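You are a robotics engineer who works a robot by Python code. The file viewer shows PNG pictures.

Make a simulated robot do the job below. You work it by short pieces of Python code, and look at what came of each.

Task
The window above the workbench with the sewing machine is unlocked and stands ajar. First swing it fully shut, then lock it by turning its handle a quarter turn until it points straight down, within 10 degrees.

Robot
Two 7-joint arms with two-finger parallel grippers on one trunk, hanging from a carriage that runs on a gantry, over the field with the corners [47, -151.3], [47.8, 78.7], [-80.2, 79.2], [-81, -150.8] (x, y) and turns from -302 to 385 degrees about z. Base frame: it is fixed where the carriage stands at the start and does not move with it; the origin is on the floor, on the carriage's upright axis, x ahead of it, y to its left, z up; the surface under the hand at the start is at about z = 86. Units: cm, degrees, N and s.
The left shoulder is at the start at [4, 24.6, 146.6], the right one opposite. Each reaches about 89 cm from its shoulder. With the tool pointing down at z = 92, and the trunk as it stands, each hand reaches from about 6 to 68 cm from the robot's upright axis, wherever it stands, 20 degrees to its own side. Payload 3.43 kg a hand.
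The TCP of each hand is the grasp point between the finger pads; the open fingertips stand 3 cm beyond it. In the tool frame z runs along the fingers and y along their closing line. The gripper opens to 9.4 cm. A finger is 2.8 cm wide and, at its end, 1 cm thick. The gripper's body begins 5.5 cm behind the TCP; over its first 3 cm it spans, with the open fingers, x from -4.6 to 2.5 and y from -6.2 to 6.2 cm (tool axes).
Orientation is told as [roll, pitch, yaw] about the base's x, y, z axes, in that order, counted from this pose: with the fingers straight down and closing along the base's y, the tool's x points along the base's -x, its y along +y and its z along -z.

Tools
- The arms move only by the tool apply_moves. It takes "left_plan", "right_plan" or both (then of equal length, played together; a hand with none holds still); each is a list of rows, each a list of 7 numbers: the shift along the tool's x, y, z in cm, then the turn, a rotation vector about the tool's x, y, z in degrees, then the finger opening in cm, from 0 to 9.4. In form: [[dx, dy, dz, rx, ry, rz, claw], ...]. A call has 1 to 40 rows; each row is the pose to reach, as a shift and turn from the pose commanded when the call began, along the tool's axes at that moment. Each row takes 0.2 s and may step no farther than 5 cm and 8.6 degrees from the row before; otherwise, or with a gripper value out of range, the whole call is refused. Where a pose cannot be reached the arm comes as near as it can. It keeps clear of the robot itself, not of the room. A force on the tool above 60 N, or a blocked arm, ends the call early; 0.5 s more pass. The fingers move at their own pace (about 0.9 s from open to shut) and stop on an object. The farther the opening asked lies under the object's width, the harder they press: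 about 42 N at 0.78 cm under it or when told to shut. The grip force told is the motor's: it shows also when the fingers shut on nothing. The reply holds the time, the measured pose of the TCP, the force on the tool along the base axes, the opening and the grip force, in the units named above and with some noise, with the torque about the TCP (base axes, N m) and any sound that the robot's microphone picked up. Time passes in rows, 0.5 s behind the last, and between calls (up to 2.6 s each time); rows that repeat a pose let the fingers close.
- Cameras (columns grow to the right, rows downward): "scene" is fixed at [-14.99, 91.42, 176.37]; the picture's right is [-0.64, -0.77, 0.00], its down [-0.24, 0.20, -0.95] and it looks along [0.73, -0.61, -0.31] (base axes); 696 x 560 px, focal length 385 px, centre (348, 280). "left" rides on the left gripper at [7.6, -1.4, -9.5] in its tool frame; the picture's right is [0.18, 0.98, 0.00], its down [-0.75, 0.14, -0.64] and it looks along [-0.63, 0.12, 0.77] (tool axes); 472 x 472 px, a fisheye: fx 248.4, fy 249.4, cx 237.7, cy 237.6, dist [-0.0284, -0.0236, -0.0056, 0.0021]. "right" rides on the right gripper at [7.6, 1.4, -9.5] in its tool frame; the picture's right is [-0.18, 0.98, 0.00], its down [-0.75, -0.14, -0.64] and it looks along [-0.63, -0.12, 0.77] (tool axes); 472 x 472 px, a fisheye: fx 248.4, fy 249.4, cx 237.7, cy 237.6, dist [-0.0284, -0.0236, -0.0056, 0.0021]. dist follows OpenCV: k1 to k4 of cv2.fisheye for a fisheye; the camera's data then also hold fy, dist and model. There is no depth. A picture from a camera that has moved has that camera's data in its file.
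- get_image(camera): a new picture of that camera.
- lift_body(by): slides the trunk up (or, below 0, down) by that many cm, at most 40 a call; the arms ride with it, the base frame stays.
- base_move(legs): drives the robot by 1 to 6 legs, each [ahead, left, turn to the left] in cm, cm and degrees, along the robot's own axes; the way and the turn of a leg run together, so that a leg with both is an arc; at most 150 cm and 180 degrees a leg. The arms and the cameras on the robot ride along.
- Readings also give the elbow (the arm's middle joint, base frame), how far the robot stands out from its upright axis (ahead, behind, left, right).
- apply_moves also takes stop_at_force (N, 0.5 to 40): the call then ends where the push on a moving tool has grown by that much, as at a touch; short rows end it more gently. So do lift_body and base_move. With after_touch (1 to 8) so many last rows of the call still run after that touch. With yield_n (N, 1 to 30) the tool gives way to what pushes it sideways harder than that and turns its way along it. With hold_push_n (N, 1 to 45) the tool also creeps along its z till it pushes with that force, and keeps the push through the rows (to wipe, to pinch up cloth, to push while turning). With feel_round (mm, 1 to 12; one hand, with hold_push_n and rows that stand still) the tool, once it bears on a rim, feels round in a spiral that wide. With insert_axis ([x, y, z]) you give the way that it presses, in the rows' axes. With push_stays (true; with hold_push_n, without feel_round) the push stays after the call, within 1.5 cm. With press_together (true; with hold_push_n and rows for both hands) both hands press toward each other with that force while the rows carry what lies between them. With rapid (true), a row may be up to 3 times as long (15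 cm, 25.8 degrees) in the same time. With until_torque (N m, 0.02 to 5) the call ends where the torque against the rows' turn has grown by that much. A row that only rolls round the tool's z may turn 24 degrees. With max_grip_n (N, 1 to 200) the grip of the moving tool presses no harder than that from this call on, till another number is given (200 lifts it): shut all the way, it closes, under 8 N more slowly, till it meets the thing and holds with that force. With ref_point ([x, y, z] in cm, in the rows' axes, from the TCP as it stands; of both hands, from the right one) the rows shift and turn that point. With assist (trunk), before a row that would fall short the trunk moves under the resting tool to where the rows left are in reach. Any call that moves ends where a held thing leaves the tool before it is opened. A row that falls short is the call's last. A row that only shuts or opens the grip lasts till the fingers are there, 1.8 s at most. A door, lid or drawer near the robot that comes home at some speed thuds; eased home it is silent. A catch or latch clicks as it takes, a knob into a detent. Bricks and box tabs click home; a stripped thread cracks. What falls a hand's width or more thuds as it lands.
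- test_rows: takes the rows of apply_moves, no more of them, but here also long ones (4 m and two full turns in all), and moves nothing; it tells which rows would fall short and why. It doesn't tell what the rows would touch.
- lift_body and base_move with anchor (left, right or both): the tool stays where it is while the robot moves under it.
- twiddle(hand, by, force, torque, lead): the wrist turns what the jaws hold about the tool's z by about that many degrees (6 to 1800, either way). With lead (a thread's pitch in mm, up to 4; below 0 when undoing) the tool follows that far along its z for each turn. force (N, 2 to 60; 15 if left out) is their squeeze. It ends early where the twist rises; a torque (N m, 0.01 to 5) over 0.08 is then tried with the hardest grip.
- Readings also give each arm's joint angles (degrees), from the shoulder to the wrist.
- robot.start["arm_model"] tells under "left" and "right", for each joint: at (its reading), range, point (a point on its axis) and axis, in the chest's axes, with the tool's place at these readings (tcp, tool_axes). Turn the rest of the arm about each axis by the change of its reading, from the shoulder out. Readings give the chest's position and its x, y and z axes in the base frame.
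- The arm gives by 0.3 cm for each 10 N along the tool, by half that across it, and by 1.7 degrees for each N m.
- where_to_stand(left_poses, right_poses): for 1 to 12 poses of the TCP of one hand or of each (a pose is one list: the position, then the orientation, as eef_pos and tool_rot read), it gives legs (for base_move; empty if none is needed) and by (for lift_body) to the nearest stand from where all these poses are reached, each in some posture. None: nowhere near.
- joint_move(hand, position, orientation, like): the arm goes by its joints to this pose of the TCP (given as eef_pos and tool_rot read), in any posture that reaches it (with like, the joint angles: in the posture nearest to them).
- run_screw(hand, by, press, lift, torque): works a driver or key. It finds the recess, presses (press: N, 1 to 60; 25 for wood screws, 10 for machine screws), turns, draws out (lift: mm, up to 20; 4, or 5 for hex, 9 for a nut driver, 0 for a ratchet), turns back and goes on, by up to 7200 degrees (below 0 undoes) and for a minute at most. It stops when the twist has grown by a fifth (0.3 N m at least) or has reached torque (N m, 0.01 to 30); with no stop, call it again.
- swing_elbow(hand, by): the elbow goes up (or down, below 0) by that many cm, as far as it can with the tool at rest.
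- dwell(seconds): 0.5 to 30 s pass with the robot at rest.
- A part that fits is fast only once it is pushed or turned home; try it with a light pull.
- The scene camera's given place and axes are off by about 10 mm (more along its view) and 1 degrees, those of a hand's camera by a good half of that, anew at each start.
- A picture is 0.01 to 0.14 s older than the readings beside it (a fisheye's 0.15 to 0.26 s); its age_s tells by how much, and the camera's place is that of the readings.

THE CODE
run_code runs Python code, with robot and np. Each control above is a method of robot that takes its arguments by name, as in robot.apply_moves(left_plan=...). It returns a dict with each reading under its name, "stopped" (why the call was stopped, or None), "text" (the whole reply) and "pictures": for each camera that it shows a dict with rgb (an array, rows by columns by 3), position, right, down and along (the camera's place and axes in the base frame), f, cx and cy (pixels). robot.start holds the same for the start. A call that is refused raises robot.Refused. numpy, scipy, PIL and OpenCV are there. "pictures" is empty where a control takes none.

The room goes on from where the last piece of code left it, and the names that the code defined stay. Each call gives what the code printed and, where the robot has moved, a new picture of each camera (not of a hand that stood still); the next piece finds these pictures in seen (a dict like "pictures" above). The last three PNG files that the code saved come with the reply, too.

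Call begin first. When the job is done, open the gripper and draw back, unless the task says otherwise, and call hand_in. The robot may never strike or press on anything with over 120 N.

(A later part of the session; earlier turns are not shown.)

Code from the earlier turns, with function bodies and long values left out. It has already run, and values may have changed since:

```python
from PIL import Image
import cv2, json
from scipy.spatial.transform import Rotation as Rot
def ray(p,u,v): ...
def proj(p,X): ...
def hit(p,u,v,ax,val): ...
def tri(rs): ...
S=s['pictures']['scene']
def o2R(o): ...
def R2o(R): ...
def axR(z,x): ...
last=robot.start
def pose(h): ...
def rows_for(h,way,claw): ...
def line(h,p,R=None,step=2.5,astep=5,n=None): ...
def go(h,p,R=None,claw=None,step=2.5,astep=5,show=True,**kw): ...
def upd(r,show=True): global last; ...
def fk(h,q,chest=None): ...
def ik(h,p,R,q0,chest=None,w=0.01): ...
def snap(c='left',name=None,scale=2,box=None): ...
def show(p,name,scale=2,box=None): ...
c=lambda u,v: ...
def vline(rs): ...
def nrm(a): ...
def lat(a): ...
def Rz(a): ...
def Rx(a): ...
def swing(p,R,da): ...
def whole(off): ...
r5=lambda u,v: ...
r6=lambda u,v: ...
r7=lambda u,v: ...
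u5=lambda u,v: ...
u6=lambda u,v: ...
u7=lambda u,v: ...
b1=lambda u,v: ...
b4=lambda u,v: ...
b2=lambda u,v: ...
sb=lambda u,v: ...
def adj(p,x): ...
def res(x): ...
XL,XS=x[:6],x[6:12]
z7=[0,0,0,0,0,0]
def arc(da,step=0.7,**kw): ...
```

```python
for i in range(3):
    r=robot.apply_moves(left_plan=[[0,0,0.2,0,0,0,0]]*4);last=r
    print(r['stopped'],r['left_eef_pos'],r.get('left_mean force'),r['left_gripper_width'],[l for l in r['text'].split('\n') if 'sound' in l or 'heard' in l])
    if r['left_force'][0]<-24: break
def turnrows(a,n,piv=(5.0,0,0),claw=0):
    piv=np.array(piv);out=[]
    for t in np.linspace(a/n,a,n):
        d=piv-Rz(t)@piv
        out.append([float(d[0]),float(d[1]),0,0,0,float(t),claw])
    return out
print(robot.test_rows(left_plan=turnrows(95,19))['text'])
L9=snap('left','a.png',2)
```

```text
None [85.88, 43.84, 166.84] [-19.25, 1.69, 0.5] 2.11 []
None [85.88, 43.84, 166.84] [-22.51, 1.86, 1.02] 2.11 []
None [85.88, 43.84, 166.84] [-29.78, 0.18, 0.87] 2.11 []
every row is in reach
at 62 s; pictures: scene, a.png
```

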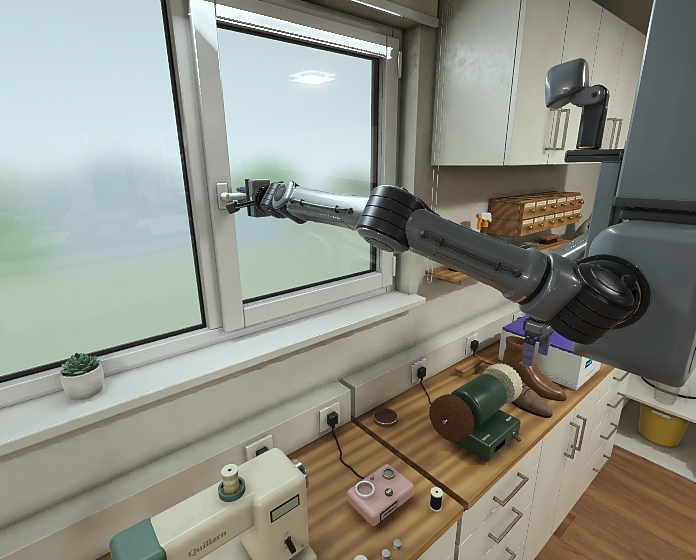

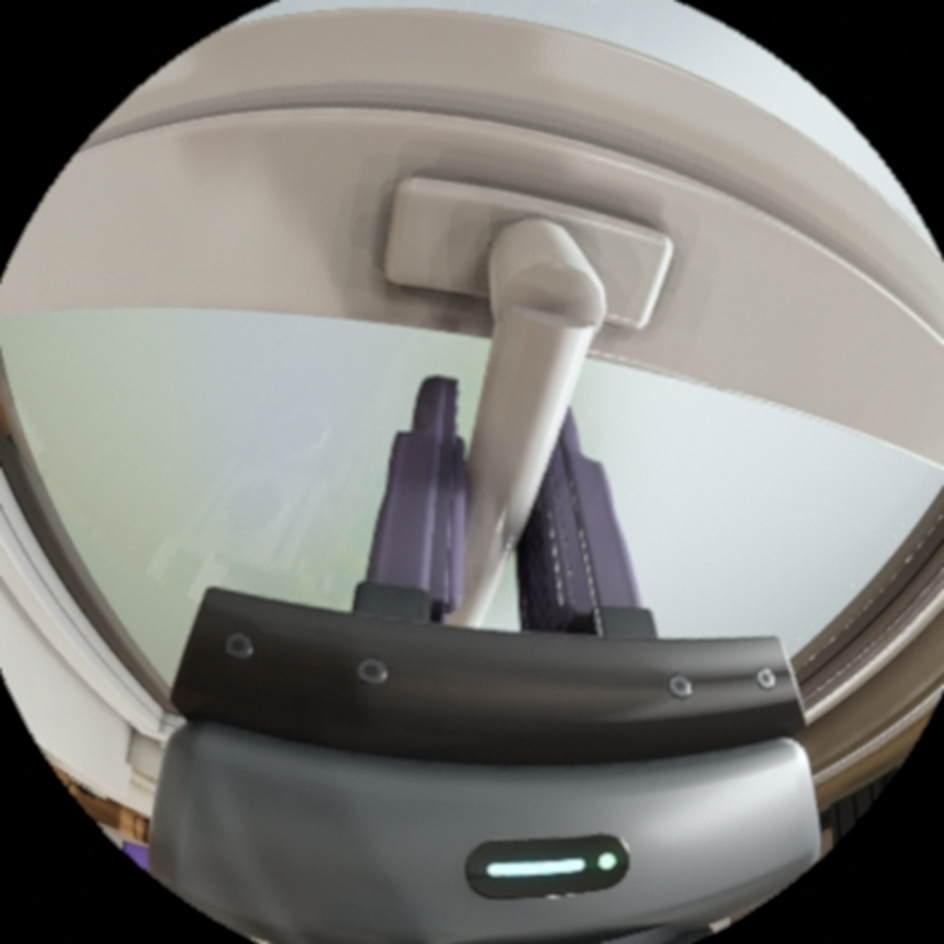

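```python
upd(robot.apply_moves(left_plan=[[0,0,-0.4,0,0,0,0]]*4))
p,R=pose('left');A=adj(L9,XL)
def tp(u,v,z):
    o,d=ray(A,u/2-.25,v/2-.25);o=R.T@(o-p);d=R.T@d;return o+d*(z-o[2])/d[2]
for z in (3.2,3.5,3.8):
    cs=np.array([tp(u,v,z) for u,v in((405,176),(675,238),(645,330),(385,282))]);print(z,cs.mean(0),np.linalg.norm(cs[0]-cs[1]),np.linalg.norm(cs[1]-cs[2]),cs[1]-cs[0],cs[2]-cs[3])
for z in (-0.3,0,0.3): print(z,tp(548,318,z),tp(495,308,z),tp(603,322,z))
```

```text
time: 62.6
left_eef_pos: [85.88, 43.84, 166.84]
left_tool_rot: [90.0, 0.1, -92.0]
left_force: [-14.5, 1.4, 0.7]
left_mean force: [-14.71, 1.9, 0.13]
left_torque: [-0.03, -0.06, -0.1]
left_gripper_width: 2.11
left_grasp_force: 41.0
left_joint angles: [-59.3, 142.5, 46.2, 50.5, 0.6, -2.1, 33.3]
left_elbow: [30.66, 44.14, 165.99]
left joints allow a turn about the tool's z of: [210.0, -150.0]
robot x, y, heading: [1.1, 1.2, -0.3]
3.2 [5.19 0.11 3.2 ] 7.065711945768398 2.847159534764235 [-0.01  7.07  0.  ] [0.06 7.23 0.  ]
3.5 [5.12 0.16 3.5 ] 7.2357186213424605 2.915664468315078 [-0.01  7.24  0.  ] [0.07 7.4  0.  ]
3.8 [5.05 0.21 3.8 ] 7.405725296916521 2.98416940186592 [-0.01  7.41  0.  ] [0.07 7.58 0.  ]
-0.3 [ 4.73  0.1  -0.3 ] [ 4.73 -0.95 -0.3 ] [ 4.91  1.19 -0.3 ]
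0 [4.63 0.17 0.  ] [ 4.62 -0.91  0.  ] [4.8 1.3 0. ]
0.3 [4.52 0.24 0.3 ] [ 4.51 -0.88  0.3 ] [4.7  1.41 0.3 ]
at 63 s; pictures: scene
```

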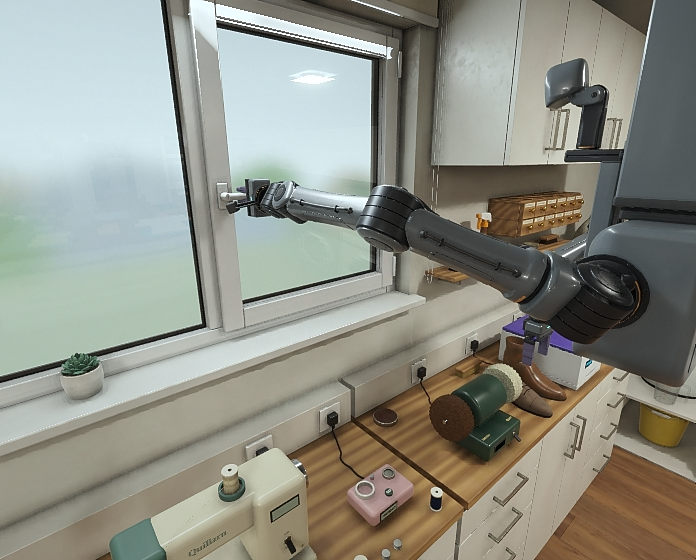

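```python
piv=np.array([5.03,0.05,0]);axv=np.array([0.028,0,1]);axv/=np.linalg.norm(axv)
def turn(a,step=2.5,**kw):
    n=int(np.ceil(abs(a)/step));rows=[]
    for t in np.linspace(a/n,a,n):
        d=piv-Rot.from_rotvec(axv*t,degrees=True).as_matrix()@piv
        rows.append([*map(float,d),*map(float,axv*t),0])
    rows+=[rows[-1]]*2
    r=upd(robot.apply_moves(left_plan=rows,**kw))
    p,R=pose('left');print('stopped',r['stopped'],'lever angle below level',np.degrees(np.arctan2(R[2,0],R[1,0])),'force in tool',R.T@np.array(r['left_force']),'pivot',p+R@piv)
    return r
turn(25,stop_at_force=30)
```

```text
time: 65.2
left_eef_pos: [86.02, 44.29, 166.19]
left_tool_rot: [90.9, 21.5, -92.1]
left_force: [-15.0, -1.9, 20.1]
left_mean force: [-15.3, -1.87, 19.33]
left_torque: [-1.72, 0.03, -0.17]
left_gripper_width: 2.75
left_grasp_force: 41.6
left_joint angles: [-57.3, 144.3, 36.9, 50.9, 5.9, -3.0, 18.7]
left_elbow: [30.72, 43.67, 167.04]
left joints allow a turn about the tool's z of: [190.0, -170.0]
robot x, y, heading: [1.09, 1.2, -0.3]
stopped None lever angle below level 21.513129350417184 force in tool [  5.09  19.83 -14.61] pivot [ 86.19  48.95 168.08]
at 65 s; pictures: scene, left
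```

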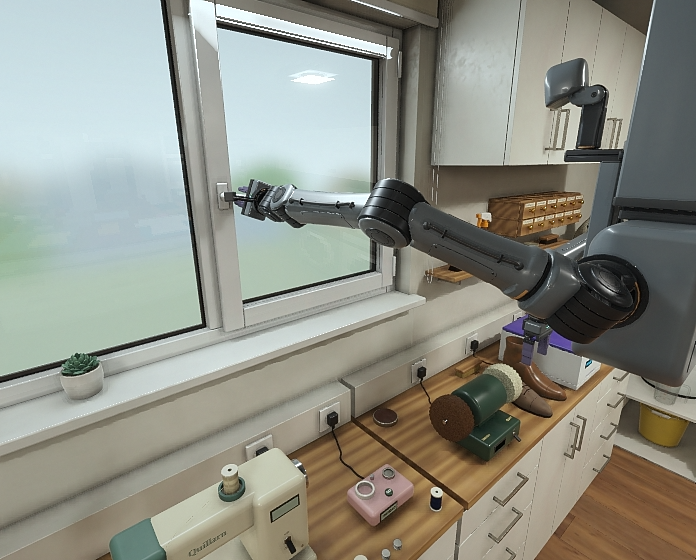

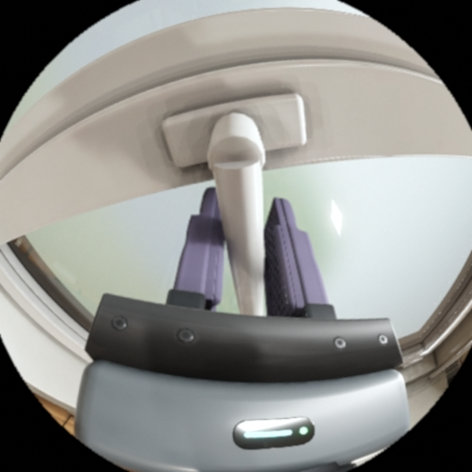

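```python
L10=snap('left','a.png',3,(130,60,370,330))
turn(-18,stop_at_force=35)
L11=snap('left','b.png',3,(130,60,370,330))
S2=snap('scene','c.png',8,(180,160,290,250))
```

```text
time: 67.4
left_eef_pos: [86.03, 43.95, 166.28]
left_tool_rot: [90.3, 6.7, -92.1]
left_force: [-12.5, 3.1, 1.1]
left_mean force: [-11.94, 3.11, 0.9]
left_torque: [-0.18, -0.17, -0.04]
left_gripper_width: 2.13
left_grasp_force: 41.1
left_joint angles: [-58.9, 143.0, 43.2, 50.8, 2.6, -2.6, 28.9]
left_elbow: [31.09, 43.97, 165.98]
left joints allow a turn about the tool's z of: [210.0, -160.0]
robot x, y, heading: [1.09, 1.2, -0.3]
stopped None lever angle below level 6.704461808847145 force in tool [  2.75   0.85 -12.6 ] pivot [ 86.21  48.94 166.92]
at 67 s; pictures: scene, left, a.png, b.png, c.png
```

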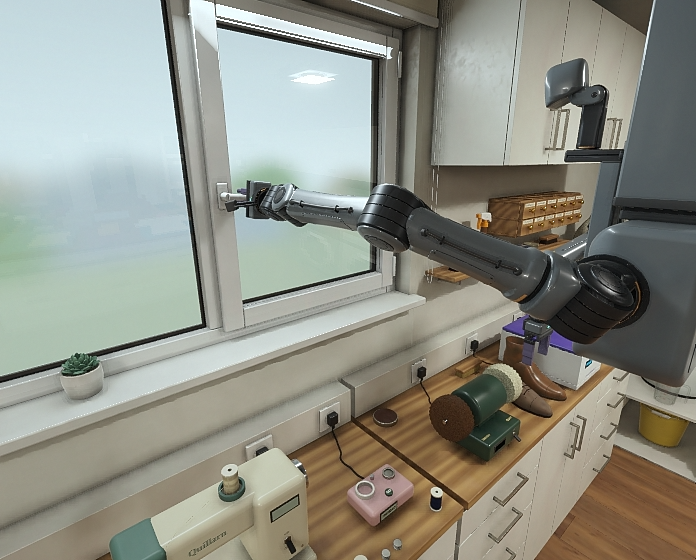

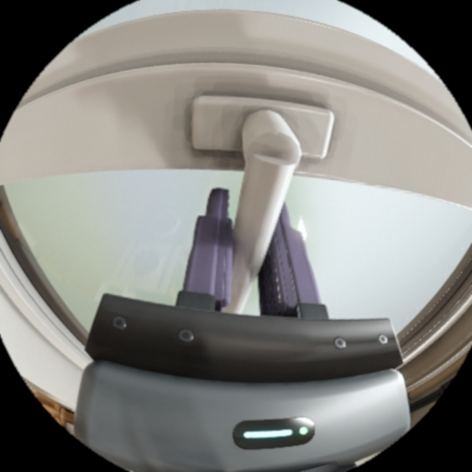

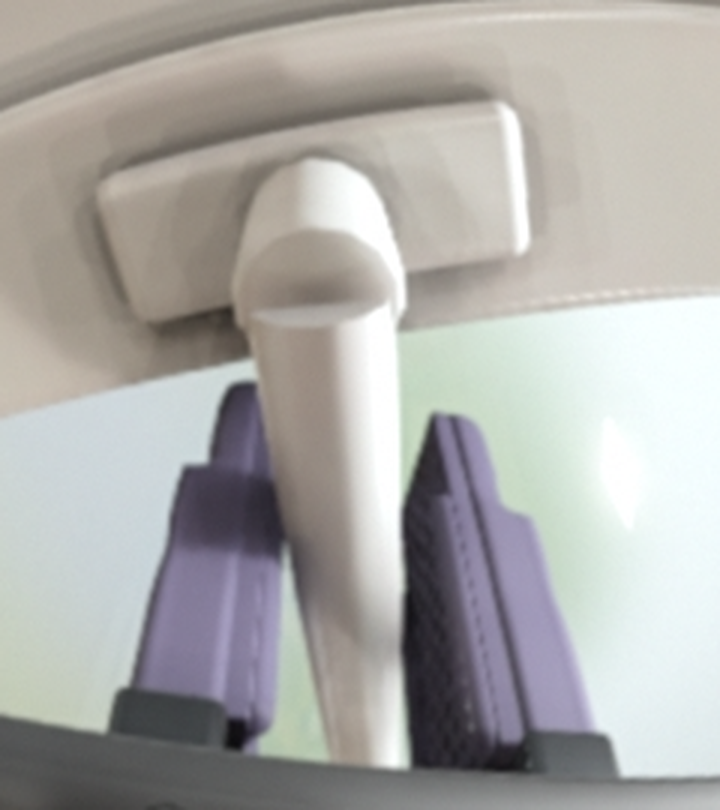

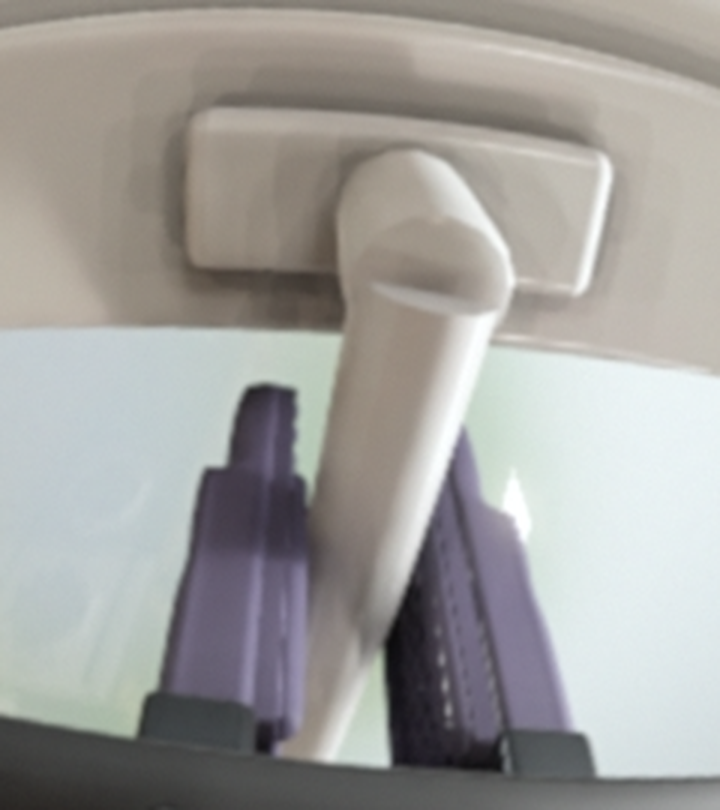

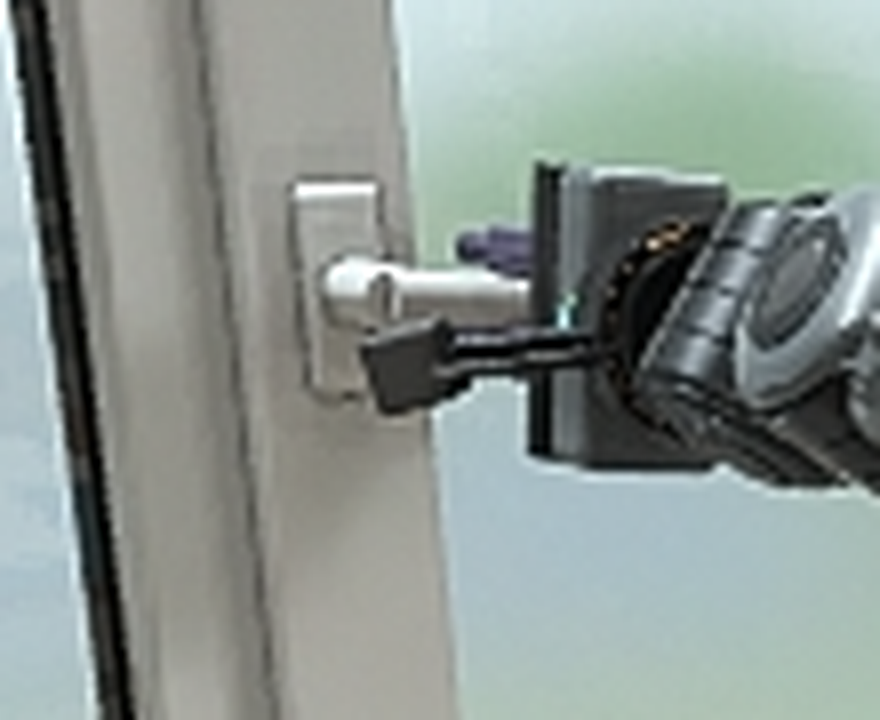

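```python
def step(a,dz=0,dy=0,hold=3,**kw):
    global last
    d=piv-Rot.from_rotvec(axv*a,degrees=True).as_matrix()@piv+np.array([0,dy,dz])
    r=robot.apply_moves(left_plan=[[*map(float,d),*map(float,axv*a),0]]*hold,**kw);last=r
    p,R=pose('left');F=np.array(r['left_force']);T=np.array(r['left_torque'])
    Ts=T+np.cross((p-spin)/100,F)
    print(r['stopped'],'tool %.1f  tcp-ang %.1f'%(np.degrees(np.arctan2(R[2,0],R[1,0])),np.degrees(np.arctan2(spin[2]-p[2],spin[1]-p[1]))),p,'F',F,'Tspin %.2f'%Ts[0],'w',r['left_gripper_width'],[l for l in r['text'].split('\n') if not l.startswith(('left','right','time','robot','chest','trunk','stands'))])
spin=np.array([86.1,48.9,166.88])
for a in (-2,-2,-2,-2,2,2,2,2,2,2): step(a)
```

```text
None tool 5.7  tcp-ang 6.9 [ 86.04  43.95 166.28] F [-12.    2.9  -0.2] Tspin 0.45 w 2.13 []
None tool 5.0  tcp-ang 6.9 [ 86.04  43.96 166.28] F [-10.2   3.5   0.4] Tspin 1.04 w 2.13 []
None tool 3.6  tcp-ang 6.9 [ 86.05  43.97 166.28] F [-9.9  4.   0.2] Tspin 1.34 w 2.17 []
None tool 1.9  tcp-ang 6.9 [ 86.06  43.95 166.28] F [-10.4   3.8  -0.6] Tspin 1.43 w 2.22 []
None tool 2.2  tcp-ang 6.9 [ 86.06  43.94 166.28] F [-11.5   3.9   0.1] Tspin 0.73 w 2.2 []
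None tool 4.1  tcp-ang 6.9 [ 86.06  43.92 166.28] F [-12.5   2.5   0.5] Tspin 0.60 w 2.11 []
None tool 5.4  tcp-ang 6.8 [ 86.07  43.9  166.28] F [-12.5  -0.3   0.9] Tspin 0.07 w 2.11 []
None tool 6.0  tcp-ang 6.9 [ 86.07  43.91 166.28] F [-9.6  2.3  1.3] Tspin -0.43 w 2.08 []
None tool 6.8  tcp-ang 6.9 [ 86.07  43.91 166.28] F [-9.9  1.4  4.4] Tspin -1.26 w 2.12 []
None tool 8.3  tcp-ang 6.9 [ 86.08  43.92 166.28] F [-10.    1.9   6. ] Tspin -1.62 w 2.18 []
at 74 s; pictures: scene
```

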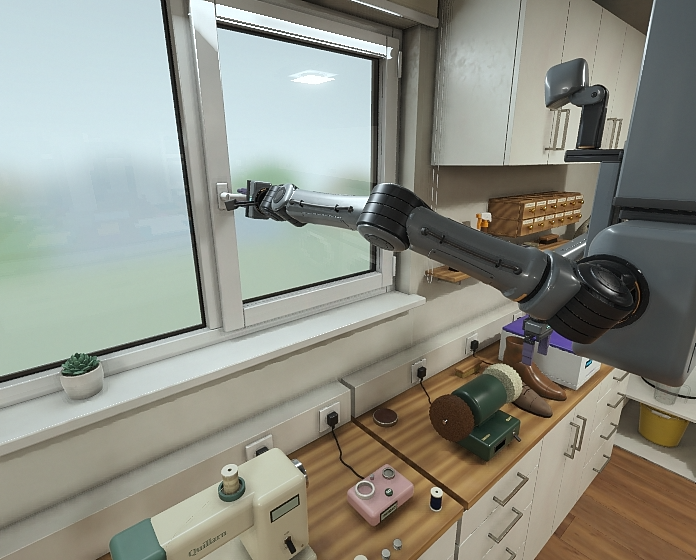

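```python
step(-4,dz=-0.3)
upd(robot.apply_moves(left_plan=[z7+[4.5]]*3),False)
upd(robot.base_move(legs=[[4,0,0]],anchor='left'),False)
p,R=pose('left')
ang=6.9
Rt=Rx(ang)@axR([1,-0.004,0],[0,1,0])
pt=np.array([85.9,spin[1],spin[2]])+Rx(ang)@np.array([0,-9.5,0])
print(pt)
go('left',pt,Rt,claw=4.5,step=1,stop_at_force=8)
print(last['right_eef_pos'],last['right_force'])
```

```text
None tool 6.6  tcp-ang 6.8 [ 86.08  43.9  166.28] F [ 0.3  2.1 -0.7] Tspin -0.28 w 2.09 []
stopped None [86.08, 43.83, 166.35] [-0.1, 0.3, -0.6]
stopped None [85.91, 43.85, 166.26] [0.9, 0.7, 0.2]
[ 85.9   39.47 165.74]
time: 80.2
left_eef_pos: [86.08, 39.41, 165.75]
left_tool_rot: [89.8, 6.8, -90.1]
left_force: [0.2, -0.6, 0.5]
left_torque: [-0.04, 0.02, -0.01]
left_gripper_width: 4.51
left_grasp_force: 0.0
left_joint angles: [-50.5, 138.8, 41.6, 70.6, -2.6, -16.1, 28.0]
left_elbow: [31.35, 46.04, 168.72]
left joints allow a turn about the tool's z of: [210.0, -160.0]
robot x, y, heading: [4.85, 1.27, -0.0]
[35.23, -24.5, 117.92] [-0.5, -0.6, 0.1]
at 80 s; pictures: scene, right, left
```

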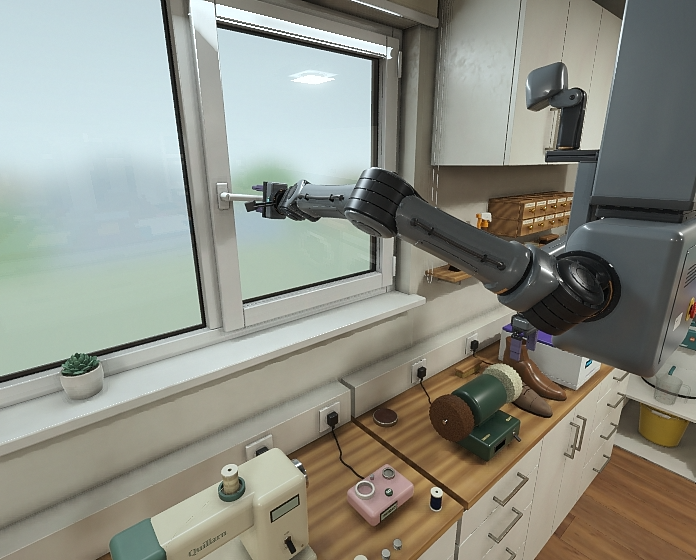

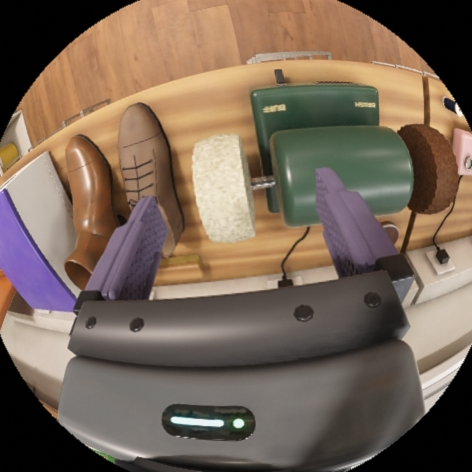

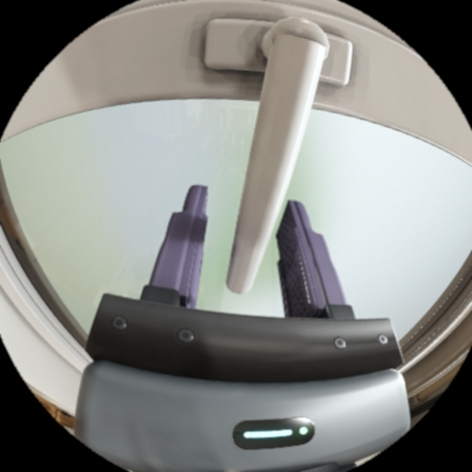

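```python
upd(robot.apply_moves(left_plan=[z7+[0]]*4,max_grip_n=200),False);print(last['left_gripper_width'],last['left_grasp_force'])
piv=np.array([9.55,0.0,0]);axv=np.array([0,0,1.])
step(0,dz=0.45)
for a,dy in ((2,-.3),(2,-.3),(2,-.3),(3,0),(3,0),(3,0)):
    step(a,dy=dy)
    if np.linalg.norm(last['left_force'][1:])>36: break
```

```text
stopped None [86.09, 39.39, 165.79] [-0.3, -1.0, 2.2]
2.1 41.6
None tool 6.5  tcp-ang 6.5 [ 86.09  39.39 165.79] F [-11.8  -1.7   2.1] Tspin -0.45 w 2.1 []
None tool 7.0  tcp-ang 6.5 [ 86.09  39.4  165.79] F [-13.   -2.1  12.4] Tspin -2.15 w 2.1 []
None tool 8.6  tcp-ang 8.0 [ 86.12  39.55 165.57] F [-10.5  -3.8  17.5] Tspin -2.71 w 2.11 []
None tool 10.9  tcp-ang 10.0 [ 86.03  39.55 165.23] F [-11.   -3.6  19. ] Tspin -2.70 w 2.11 []
None tool 13.9  tcp-ang 13.3 [ 86.04  39.64 164.69] F [-11.7  -4.2  18.4] Tspin -2.66 w 2.11 []
None tool 16.9  tcp-ang 16.9 [ 86.03  39.79 164.12] F [-11.1  -5.1  18.2] Tspin -2.73 w 2.13 []
None tool 19.9  tcp-ang 19.3 [ 86.07  39.89 163.72] F [-13.6  -7.7  17.4] Tspin -2.72 w 2.13 []
at 87 s; pictures: scene, left
```

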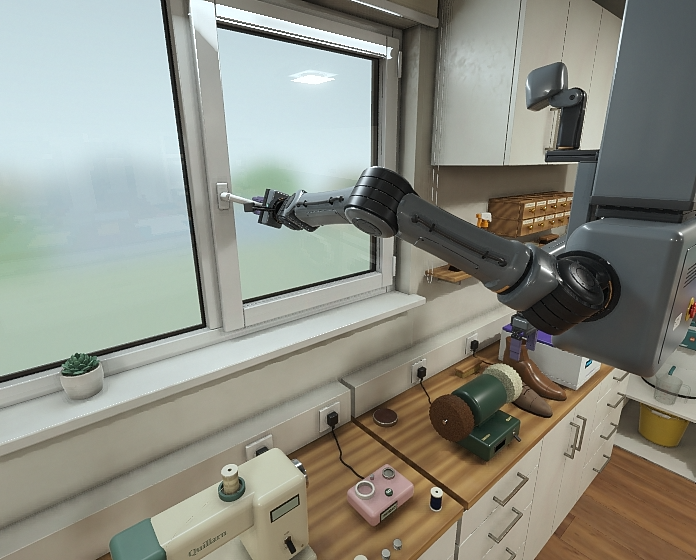

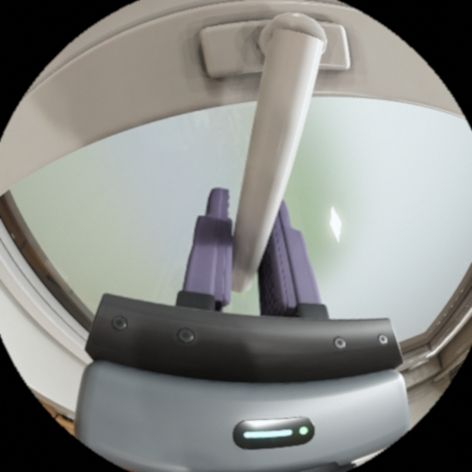

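```python
piv=np.array([9.55,0.85,0])
for i in range(9):
    step(5)
    if np.linalg.norm(last['left_force'][1:])>38 or last['stopped']: break
```

```text
None tool 24.8  tcp-ang 25.3 [ 85.91  40.39 162.85] F [-15.2  -6.4  16.1] Tspin -2.63 w 2.14 []
None tool 29.9  tcp-ang 29.3 [ 86.12  40.62 162.24] F [-14.9  -8.6  15.5] Tspin -2.69 w 2.14 []
None tool 34.8  tcp-ang 34.2 [ 85.99  40.99 161.5 ] F [-14.2 -11.1  14.4] Tspin -2.68 w 2.14 []
None tool 39.9  tcp-ang 39.7 [ 86.01  41.51 160.75] F [-14.5 -12.4  15.5] Tspin -2.82 w 2.15 []
None tool 44.9  tcp-ang 44.8 [ 85.95  42.11 160.14] F [-16.8 -13.3  12.8] Tspin -2.63 w 2.15 []
None tool 49.9  tcp-ang 49.7 [ 86.02  42.65 159.51] F [-16.3 -17.1  10.4] Tspin -2.67 w 2.15 []
None tool 54.6  tcp-ang 54.4 [ 86.01  43.27 159.03] F [-17.5 -14.8  11. ] Tspin -2.65 w 2.15 []
None tool 59.9  tcp-ang 59.7 [ 85.94  43.99 158.48] F [-17.1 -17.6   9.9] Tspin -2.79 w 2.15 []
None tool 65.0  tcp-ang 65.6 [ 86.03  44.89 158.03] F [-14.5 -18.    6.6] Tspin -2.67 w 2.14 []
at 93 s; pictures: scene, left
```

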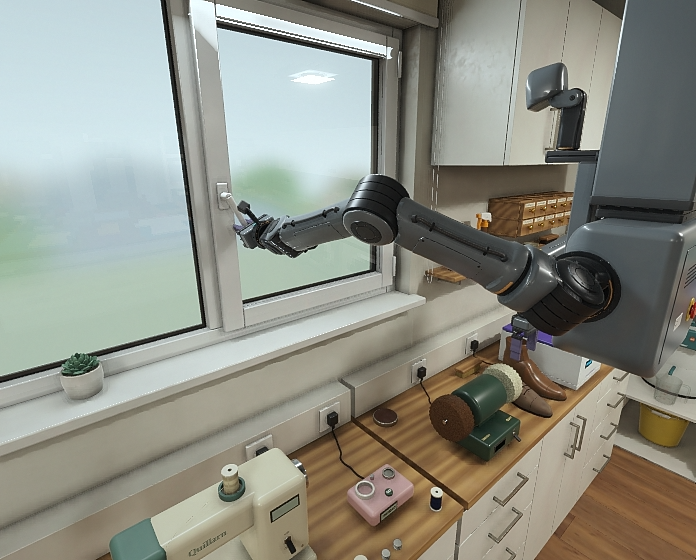

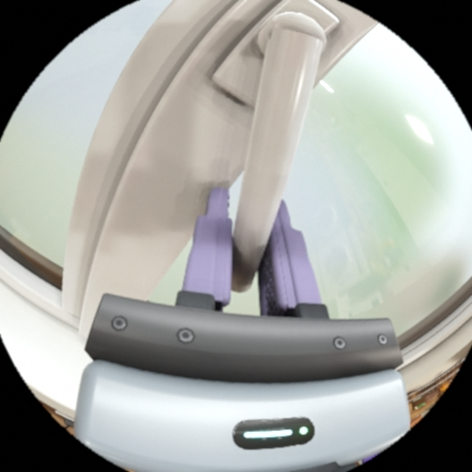

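```python
for a in (5,5,5,4,3,2,1):
    step(a)
    if np.linalg.norm(last['left_force'][1:])>32 or last['stopped']: break
```

```text
None tool 70.0  tcp-ang 69.9 [ 86.09  45.58 157.81] F [-14.8 -17.7   5. ] Tspin -2.71 w 2.14 []
None tool 74.9  tcp-ang 75.1 [ 86.01  46.39 157.46] F [-16.6 -17.1   5.4] Tspin -2.61 w 2.14 []
None tool 79.6  tcp-ang 80.0 [ 86.07  47.19 157.16] F [-14.1 -16.6   4. ] Tspin -2.71 w 2.15 []
None tool 83.6  tcp-ang 83.6 [ 86.12  47.79 157.03] F [-13.7 -18.    2.6] Tspin -2.75 w 2.15 []
None tool 86.7  tcp-ang 87.4 [ 85.97  48.45 156.96] F [-13.3 -18.7  -0.3] Tspin -2.81 w 2.15 []
None tool 88.6  tcp-ang 88.4 [ 85.97  48.63 156.96] F [-12.4 -18.3  -0.5] Tspin -2.87 w 2.15 []
None tool 89.8  tcp-ang 90.2 [ 86.07  48.94 157.12] F [-14.3 -18.8   1. ] Tspin -2.71 w 2.15 []
at 98 s; pictures: scene, left
```

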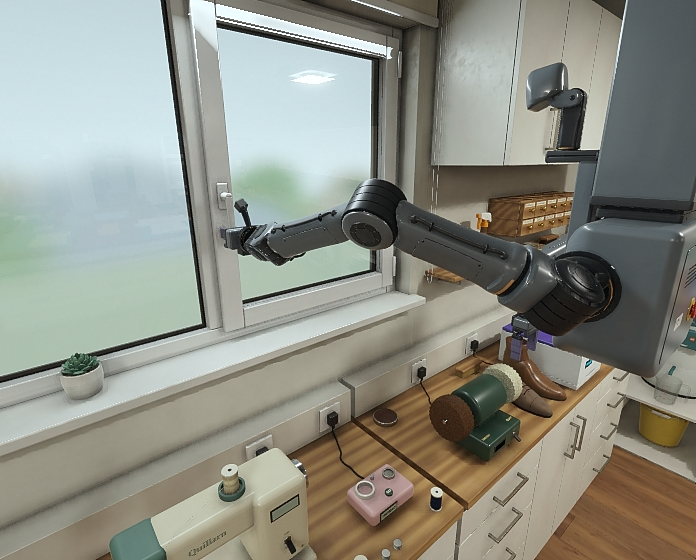

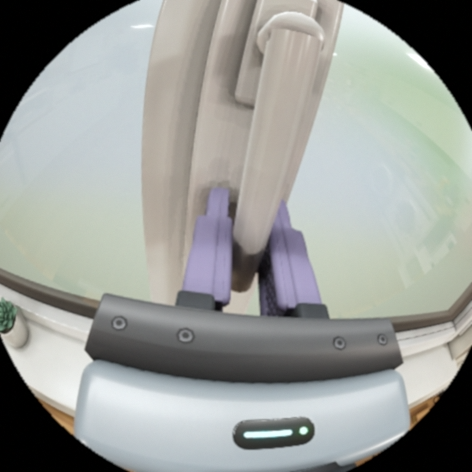

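```python
piv=np.array([0,0,0.])
step(-1.8,dy=0.95,dz=-0.45)
step(0,dz=-0.25)
print(last['left_mean force'])
if last['left_force'][0]<4: step(0,dz=-0.15)
step(0,dz=0.2)
upd(robot.apply_moves(left_plan=[z7+[6]]*3),False)
p,R=pose('left')
go('left',p+[-10,0,0],R,claw=6,step=1.5,stop_at_force=10,show=False)
p,R=pose('left')
go('left',p+[-6,0,3],R,claw=9.4,step=2)
L12=snap('left','a.png',2);S3=snap('scene','b.png',4,(150,140,430,370))
```

```text
None tool 89.1  tcp-ang 90.0 [ 85.77  48.9  157.09] F [ 1.6 -1.3  0.1] Tspin -0.72 w 2.11 []
None tool 89.2  tcp-ang 90.0 [ 85.77  48.9  157.09] F [ 8.9 -0.2 -0.1] Tspin -0.67 w 2.11 []
[7.18, 0.27, 0.22]
None tool 89.2  tcp-ang 90.0 [ 85.77  48.9  157.09] F [ 1.4 -0.8  0.3] Tspin -0.69 w 2.11 []
stopped None [85.92, 48.94, 157.13] [0.1, -0.9, -0.3]
stopped None [75.98, 49.11, 157.27] [-0.7, 0.1, 0.0]
time: 107.2
left_eef_pos: [70.02, 48.95, 160.37]
left_tool_rot: [-36.6, 89.8, 143.1]
left_force: [-0.2, -0.2, -0.1]
left_torque: [0.0, 0.01, 0.01]
left_gripper_width: 9.4
left_grasp_force: 0.1
left_joint angles: [-14.0, 122.8, -1.1, 102.7, 13.5, -19.9, -61.1]
left_elbow: [16.92, 53.98, 170.59]
left joints allow a turn about the tool's z of: [130.0, -250.0]
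robot x, y, heading: [4.86, 1.27, -0.0]
at 107 s; pictures: scene, left, a.png, b.png
```

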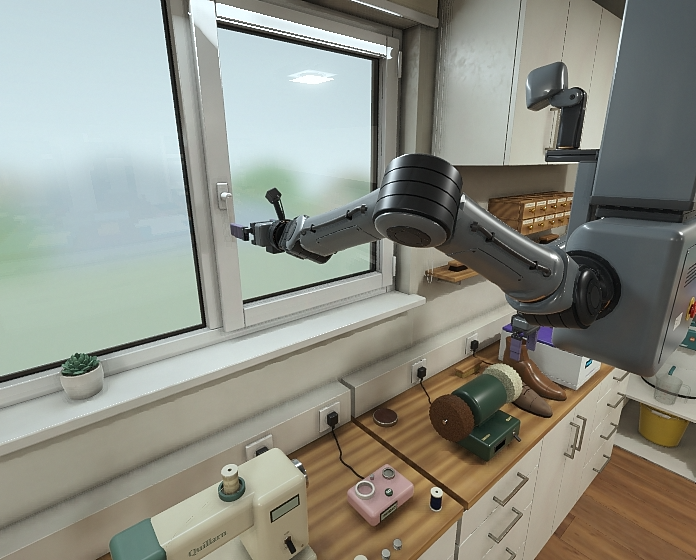

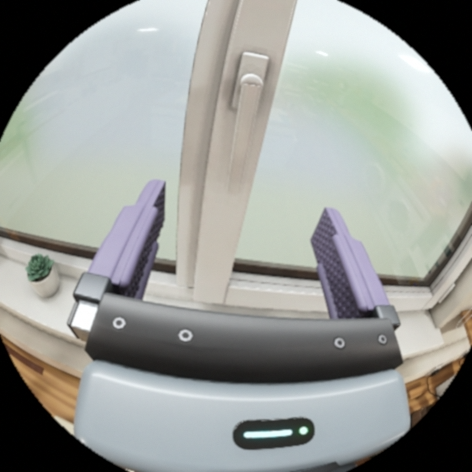

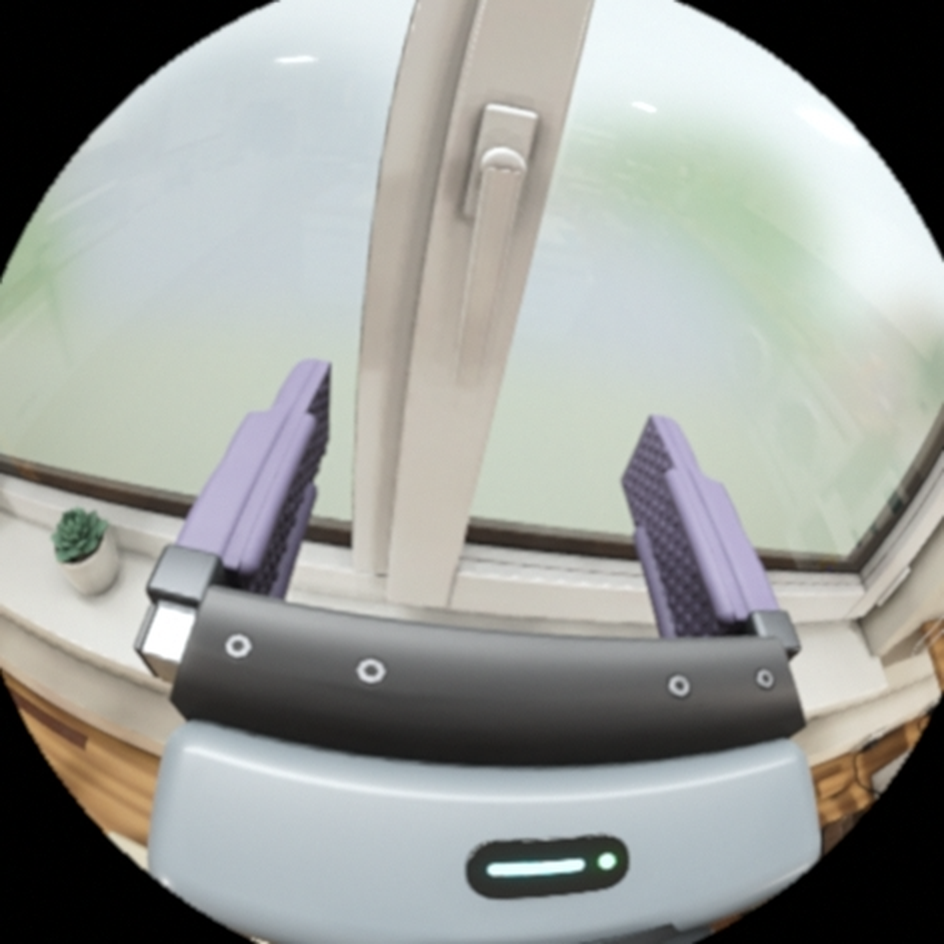

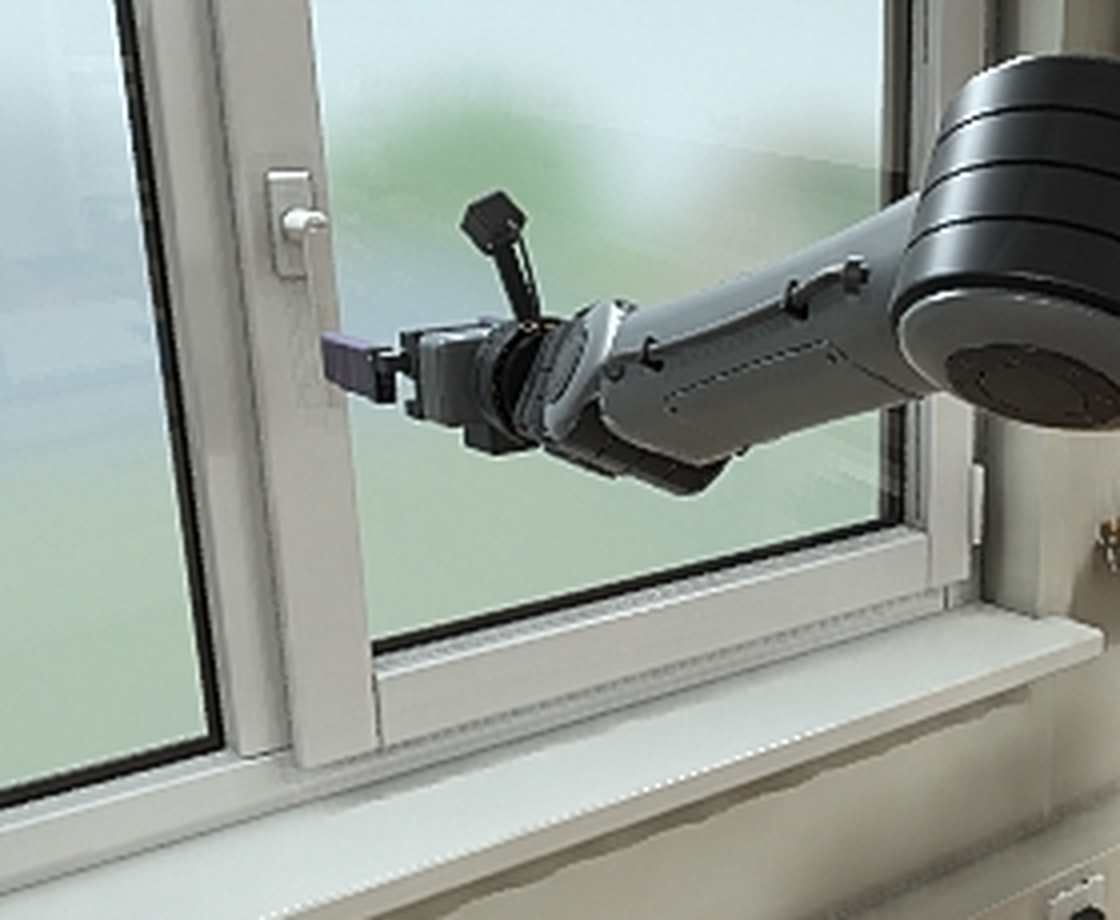

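```python
A=adj(L12,XL)
a=hit(A,502/2,168/2,0,86.2);b=hit(A,472/2,385/2,0,86.2);print(a,b,'off vertical',np.degrees(np.arctan2(b[1]-a[1],a[2]-b[2])))
upd(robot.base_move(legs=[[-30,0,0]]),False)
upd(robot.dwell(seconds=2),False)
S4=snap('scene')
Image.fromarray(np.hstack([S['rgb'],S4['rgb']])).save('a.png')
show(S4,'b.png',5,(160,150,320,350))
```

```text
[ 86.2   49.07 166.57] [ 86.2   48.24 153.82] off vertical -3.7216641948979485
stopped None [40.73, 48.46, 160.29] [-0.2, 0.5, -0.1]
stopped None [40.68, 48.47, 160.29] [0.5, -0.7, 0.3]
at 111 s; pictures: scene, right, left, a.png, b.png
```

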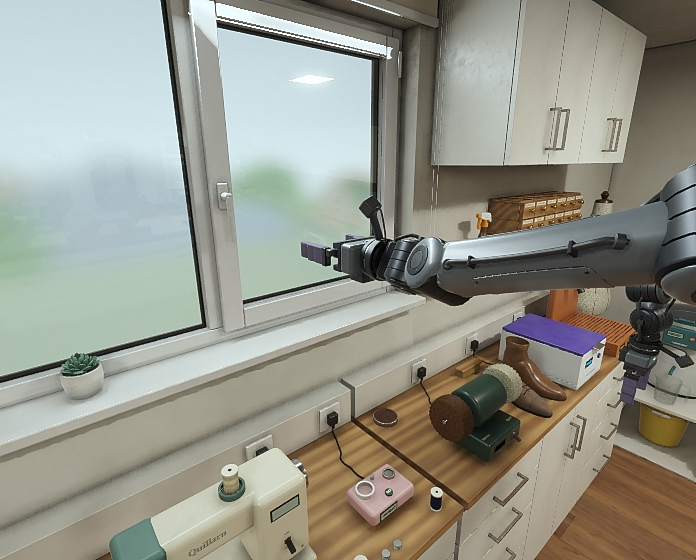

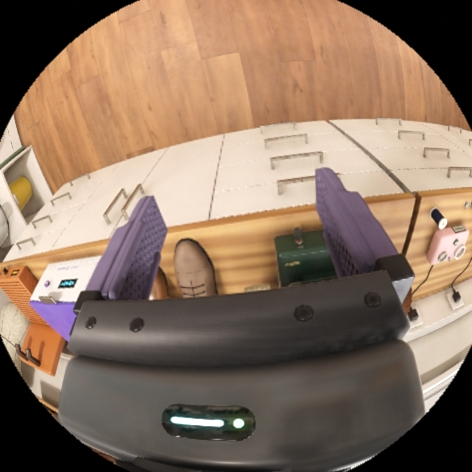

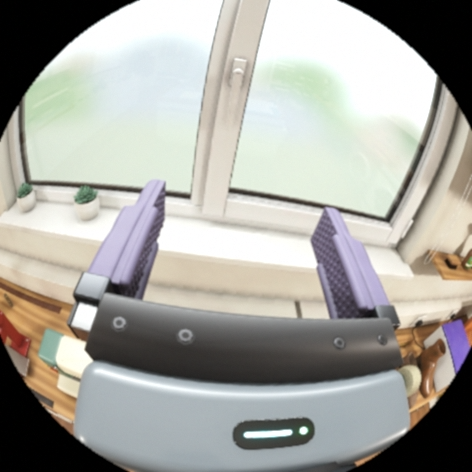

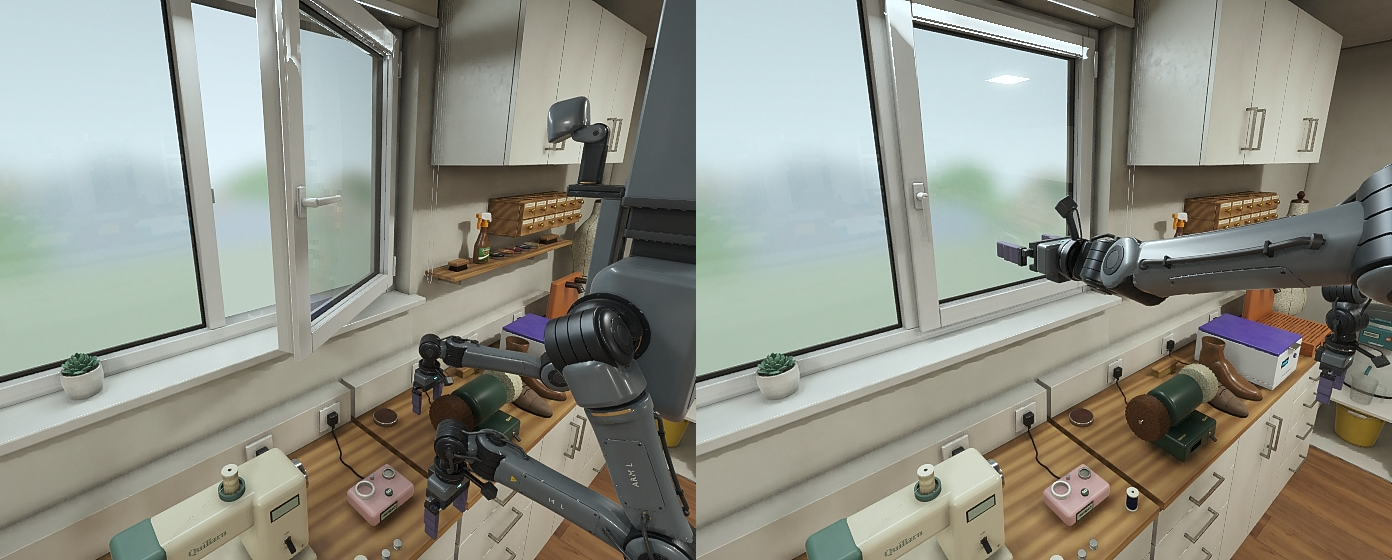

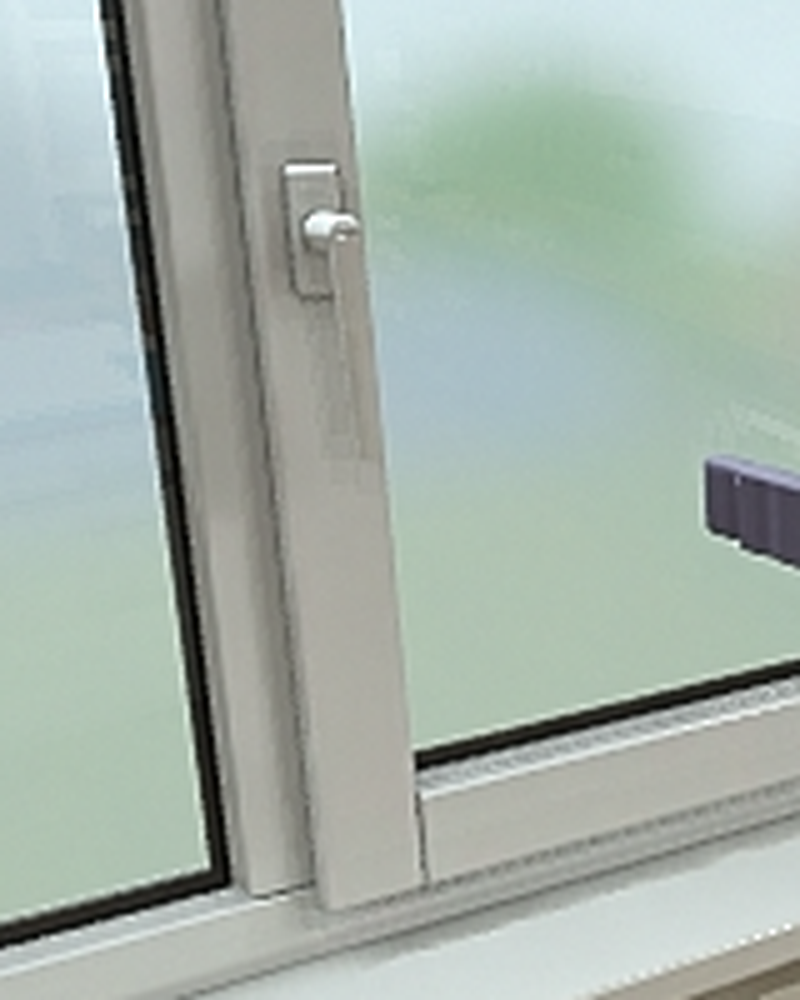

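```python
bx=(205,40,295,215);k=6
im=cv2.resize(L12['rgb'][bx[1]:bx[3],bx[0]:bx[2]],None,fx=k,fy=k,interpolation=cv2.INTER_CUBIC)
im=np.clip((im.astype(float)-140)*2.6,0,255).astype(np.uint8);im2=im.copy()
for dg,col in ((0,(255,0,0)),(10,(0,0,255)),(-10,(0,0,255))):
    pts=np.array([(proj(A,a+t*np.array([0,np.sin(np.radians(dg)),-np.cos(np.radians(dg))]))-bx[:2]+.5)*k for t in np.linspace(0,13.5,20)]).astype(np.int32)
    cv2.polylines(im2,[pts],False,col,1)
Image.fromarray(np.hstack([im,im2])).save('a.png')
```

```text
at 111 s; pictures: a.png
```

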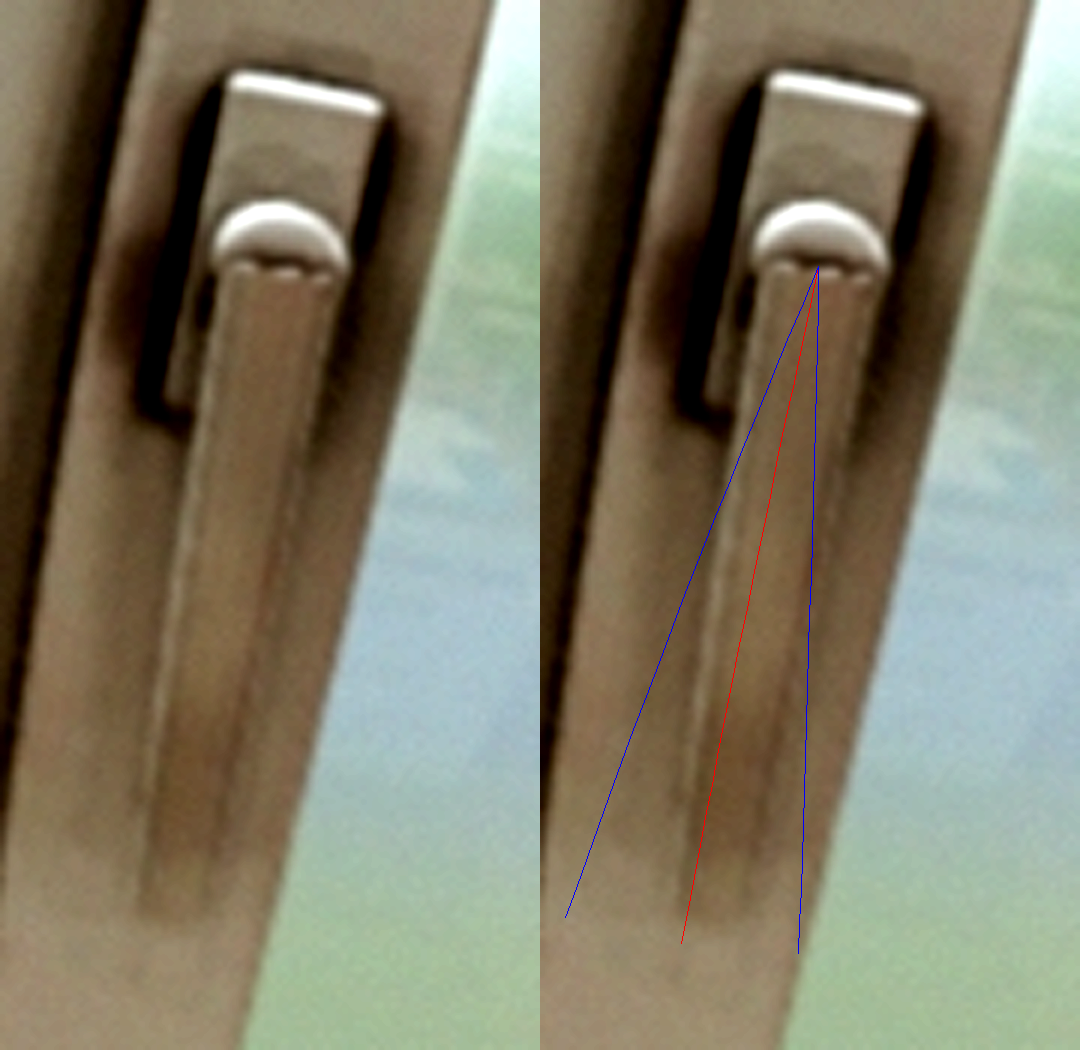

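Request:
hand_in()

```text
Handed in.
```

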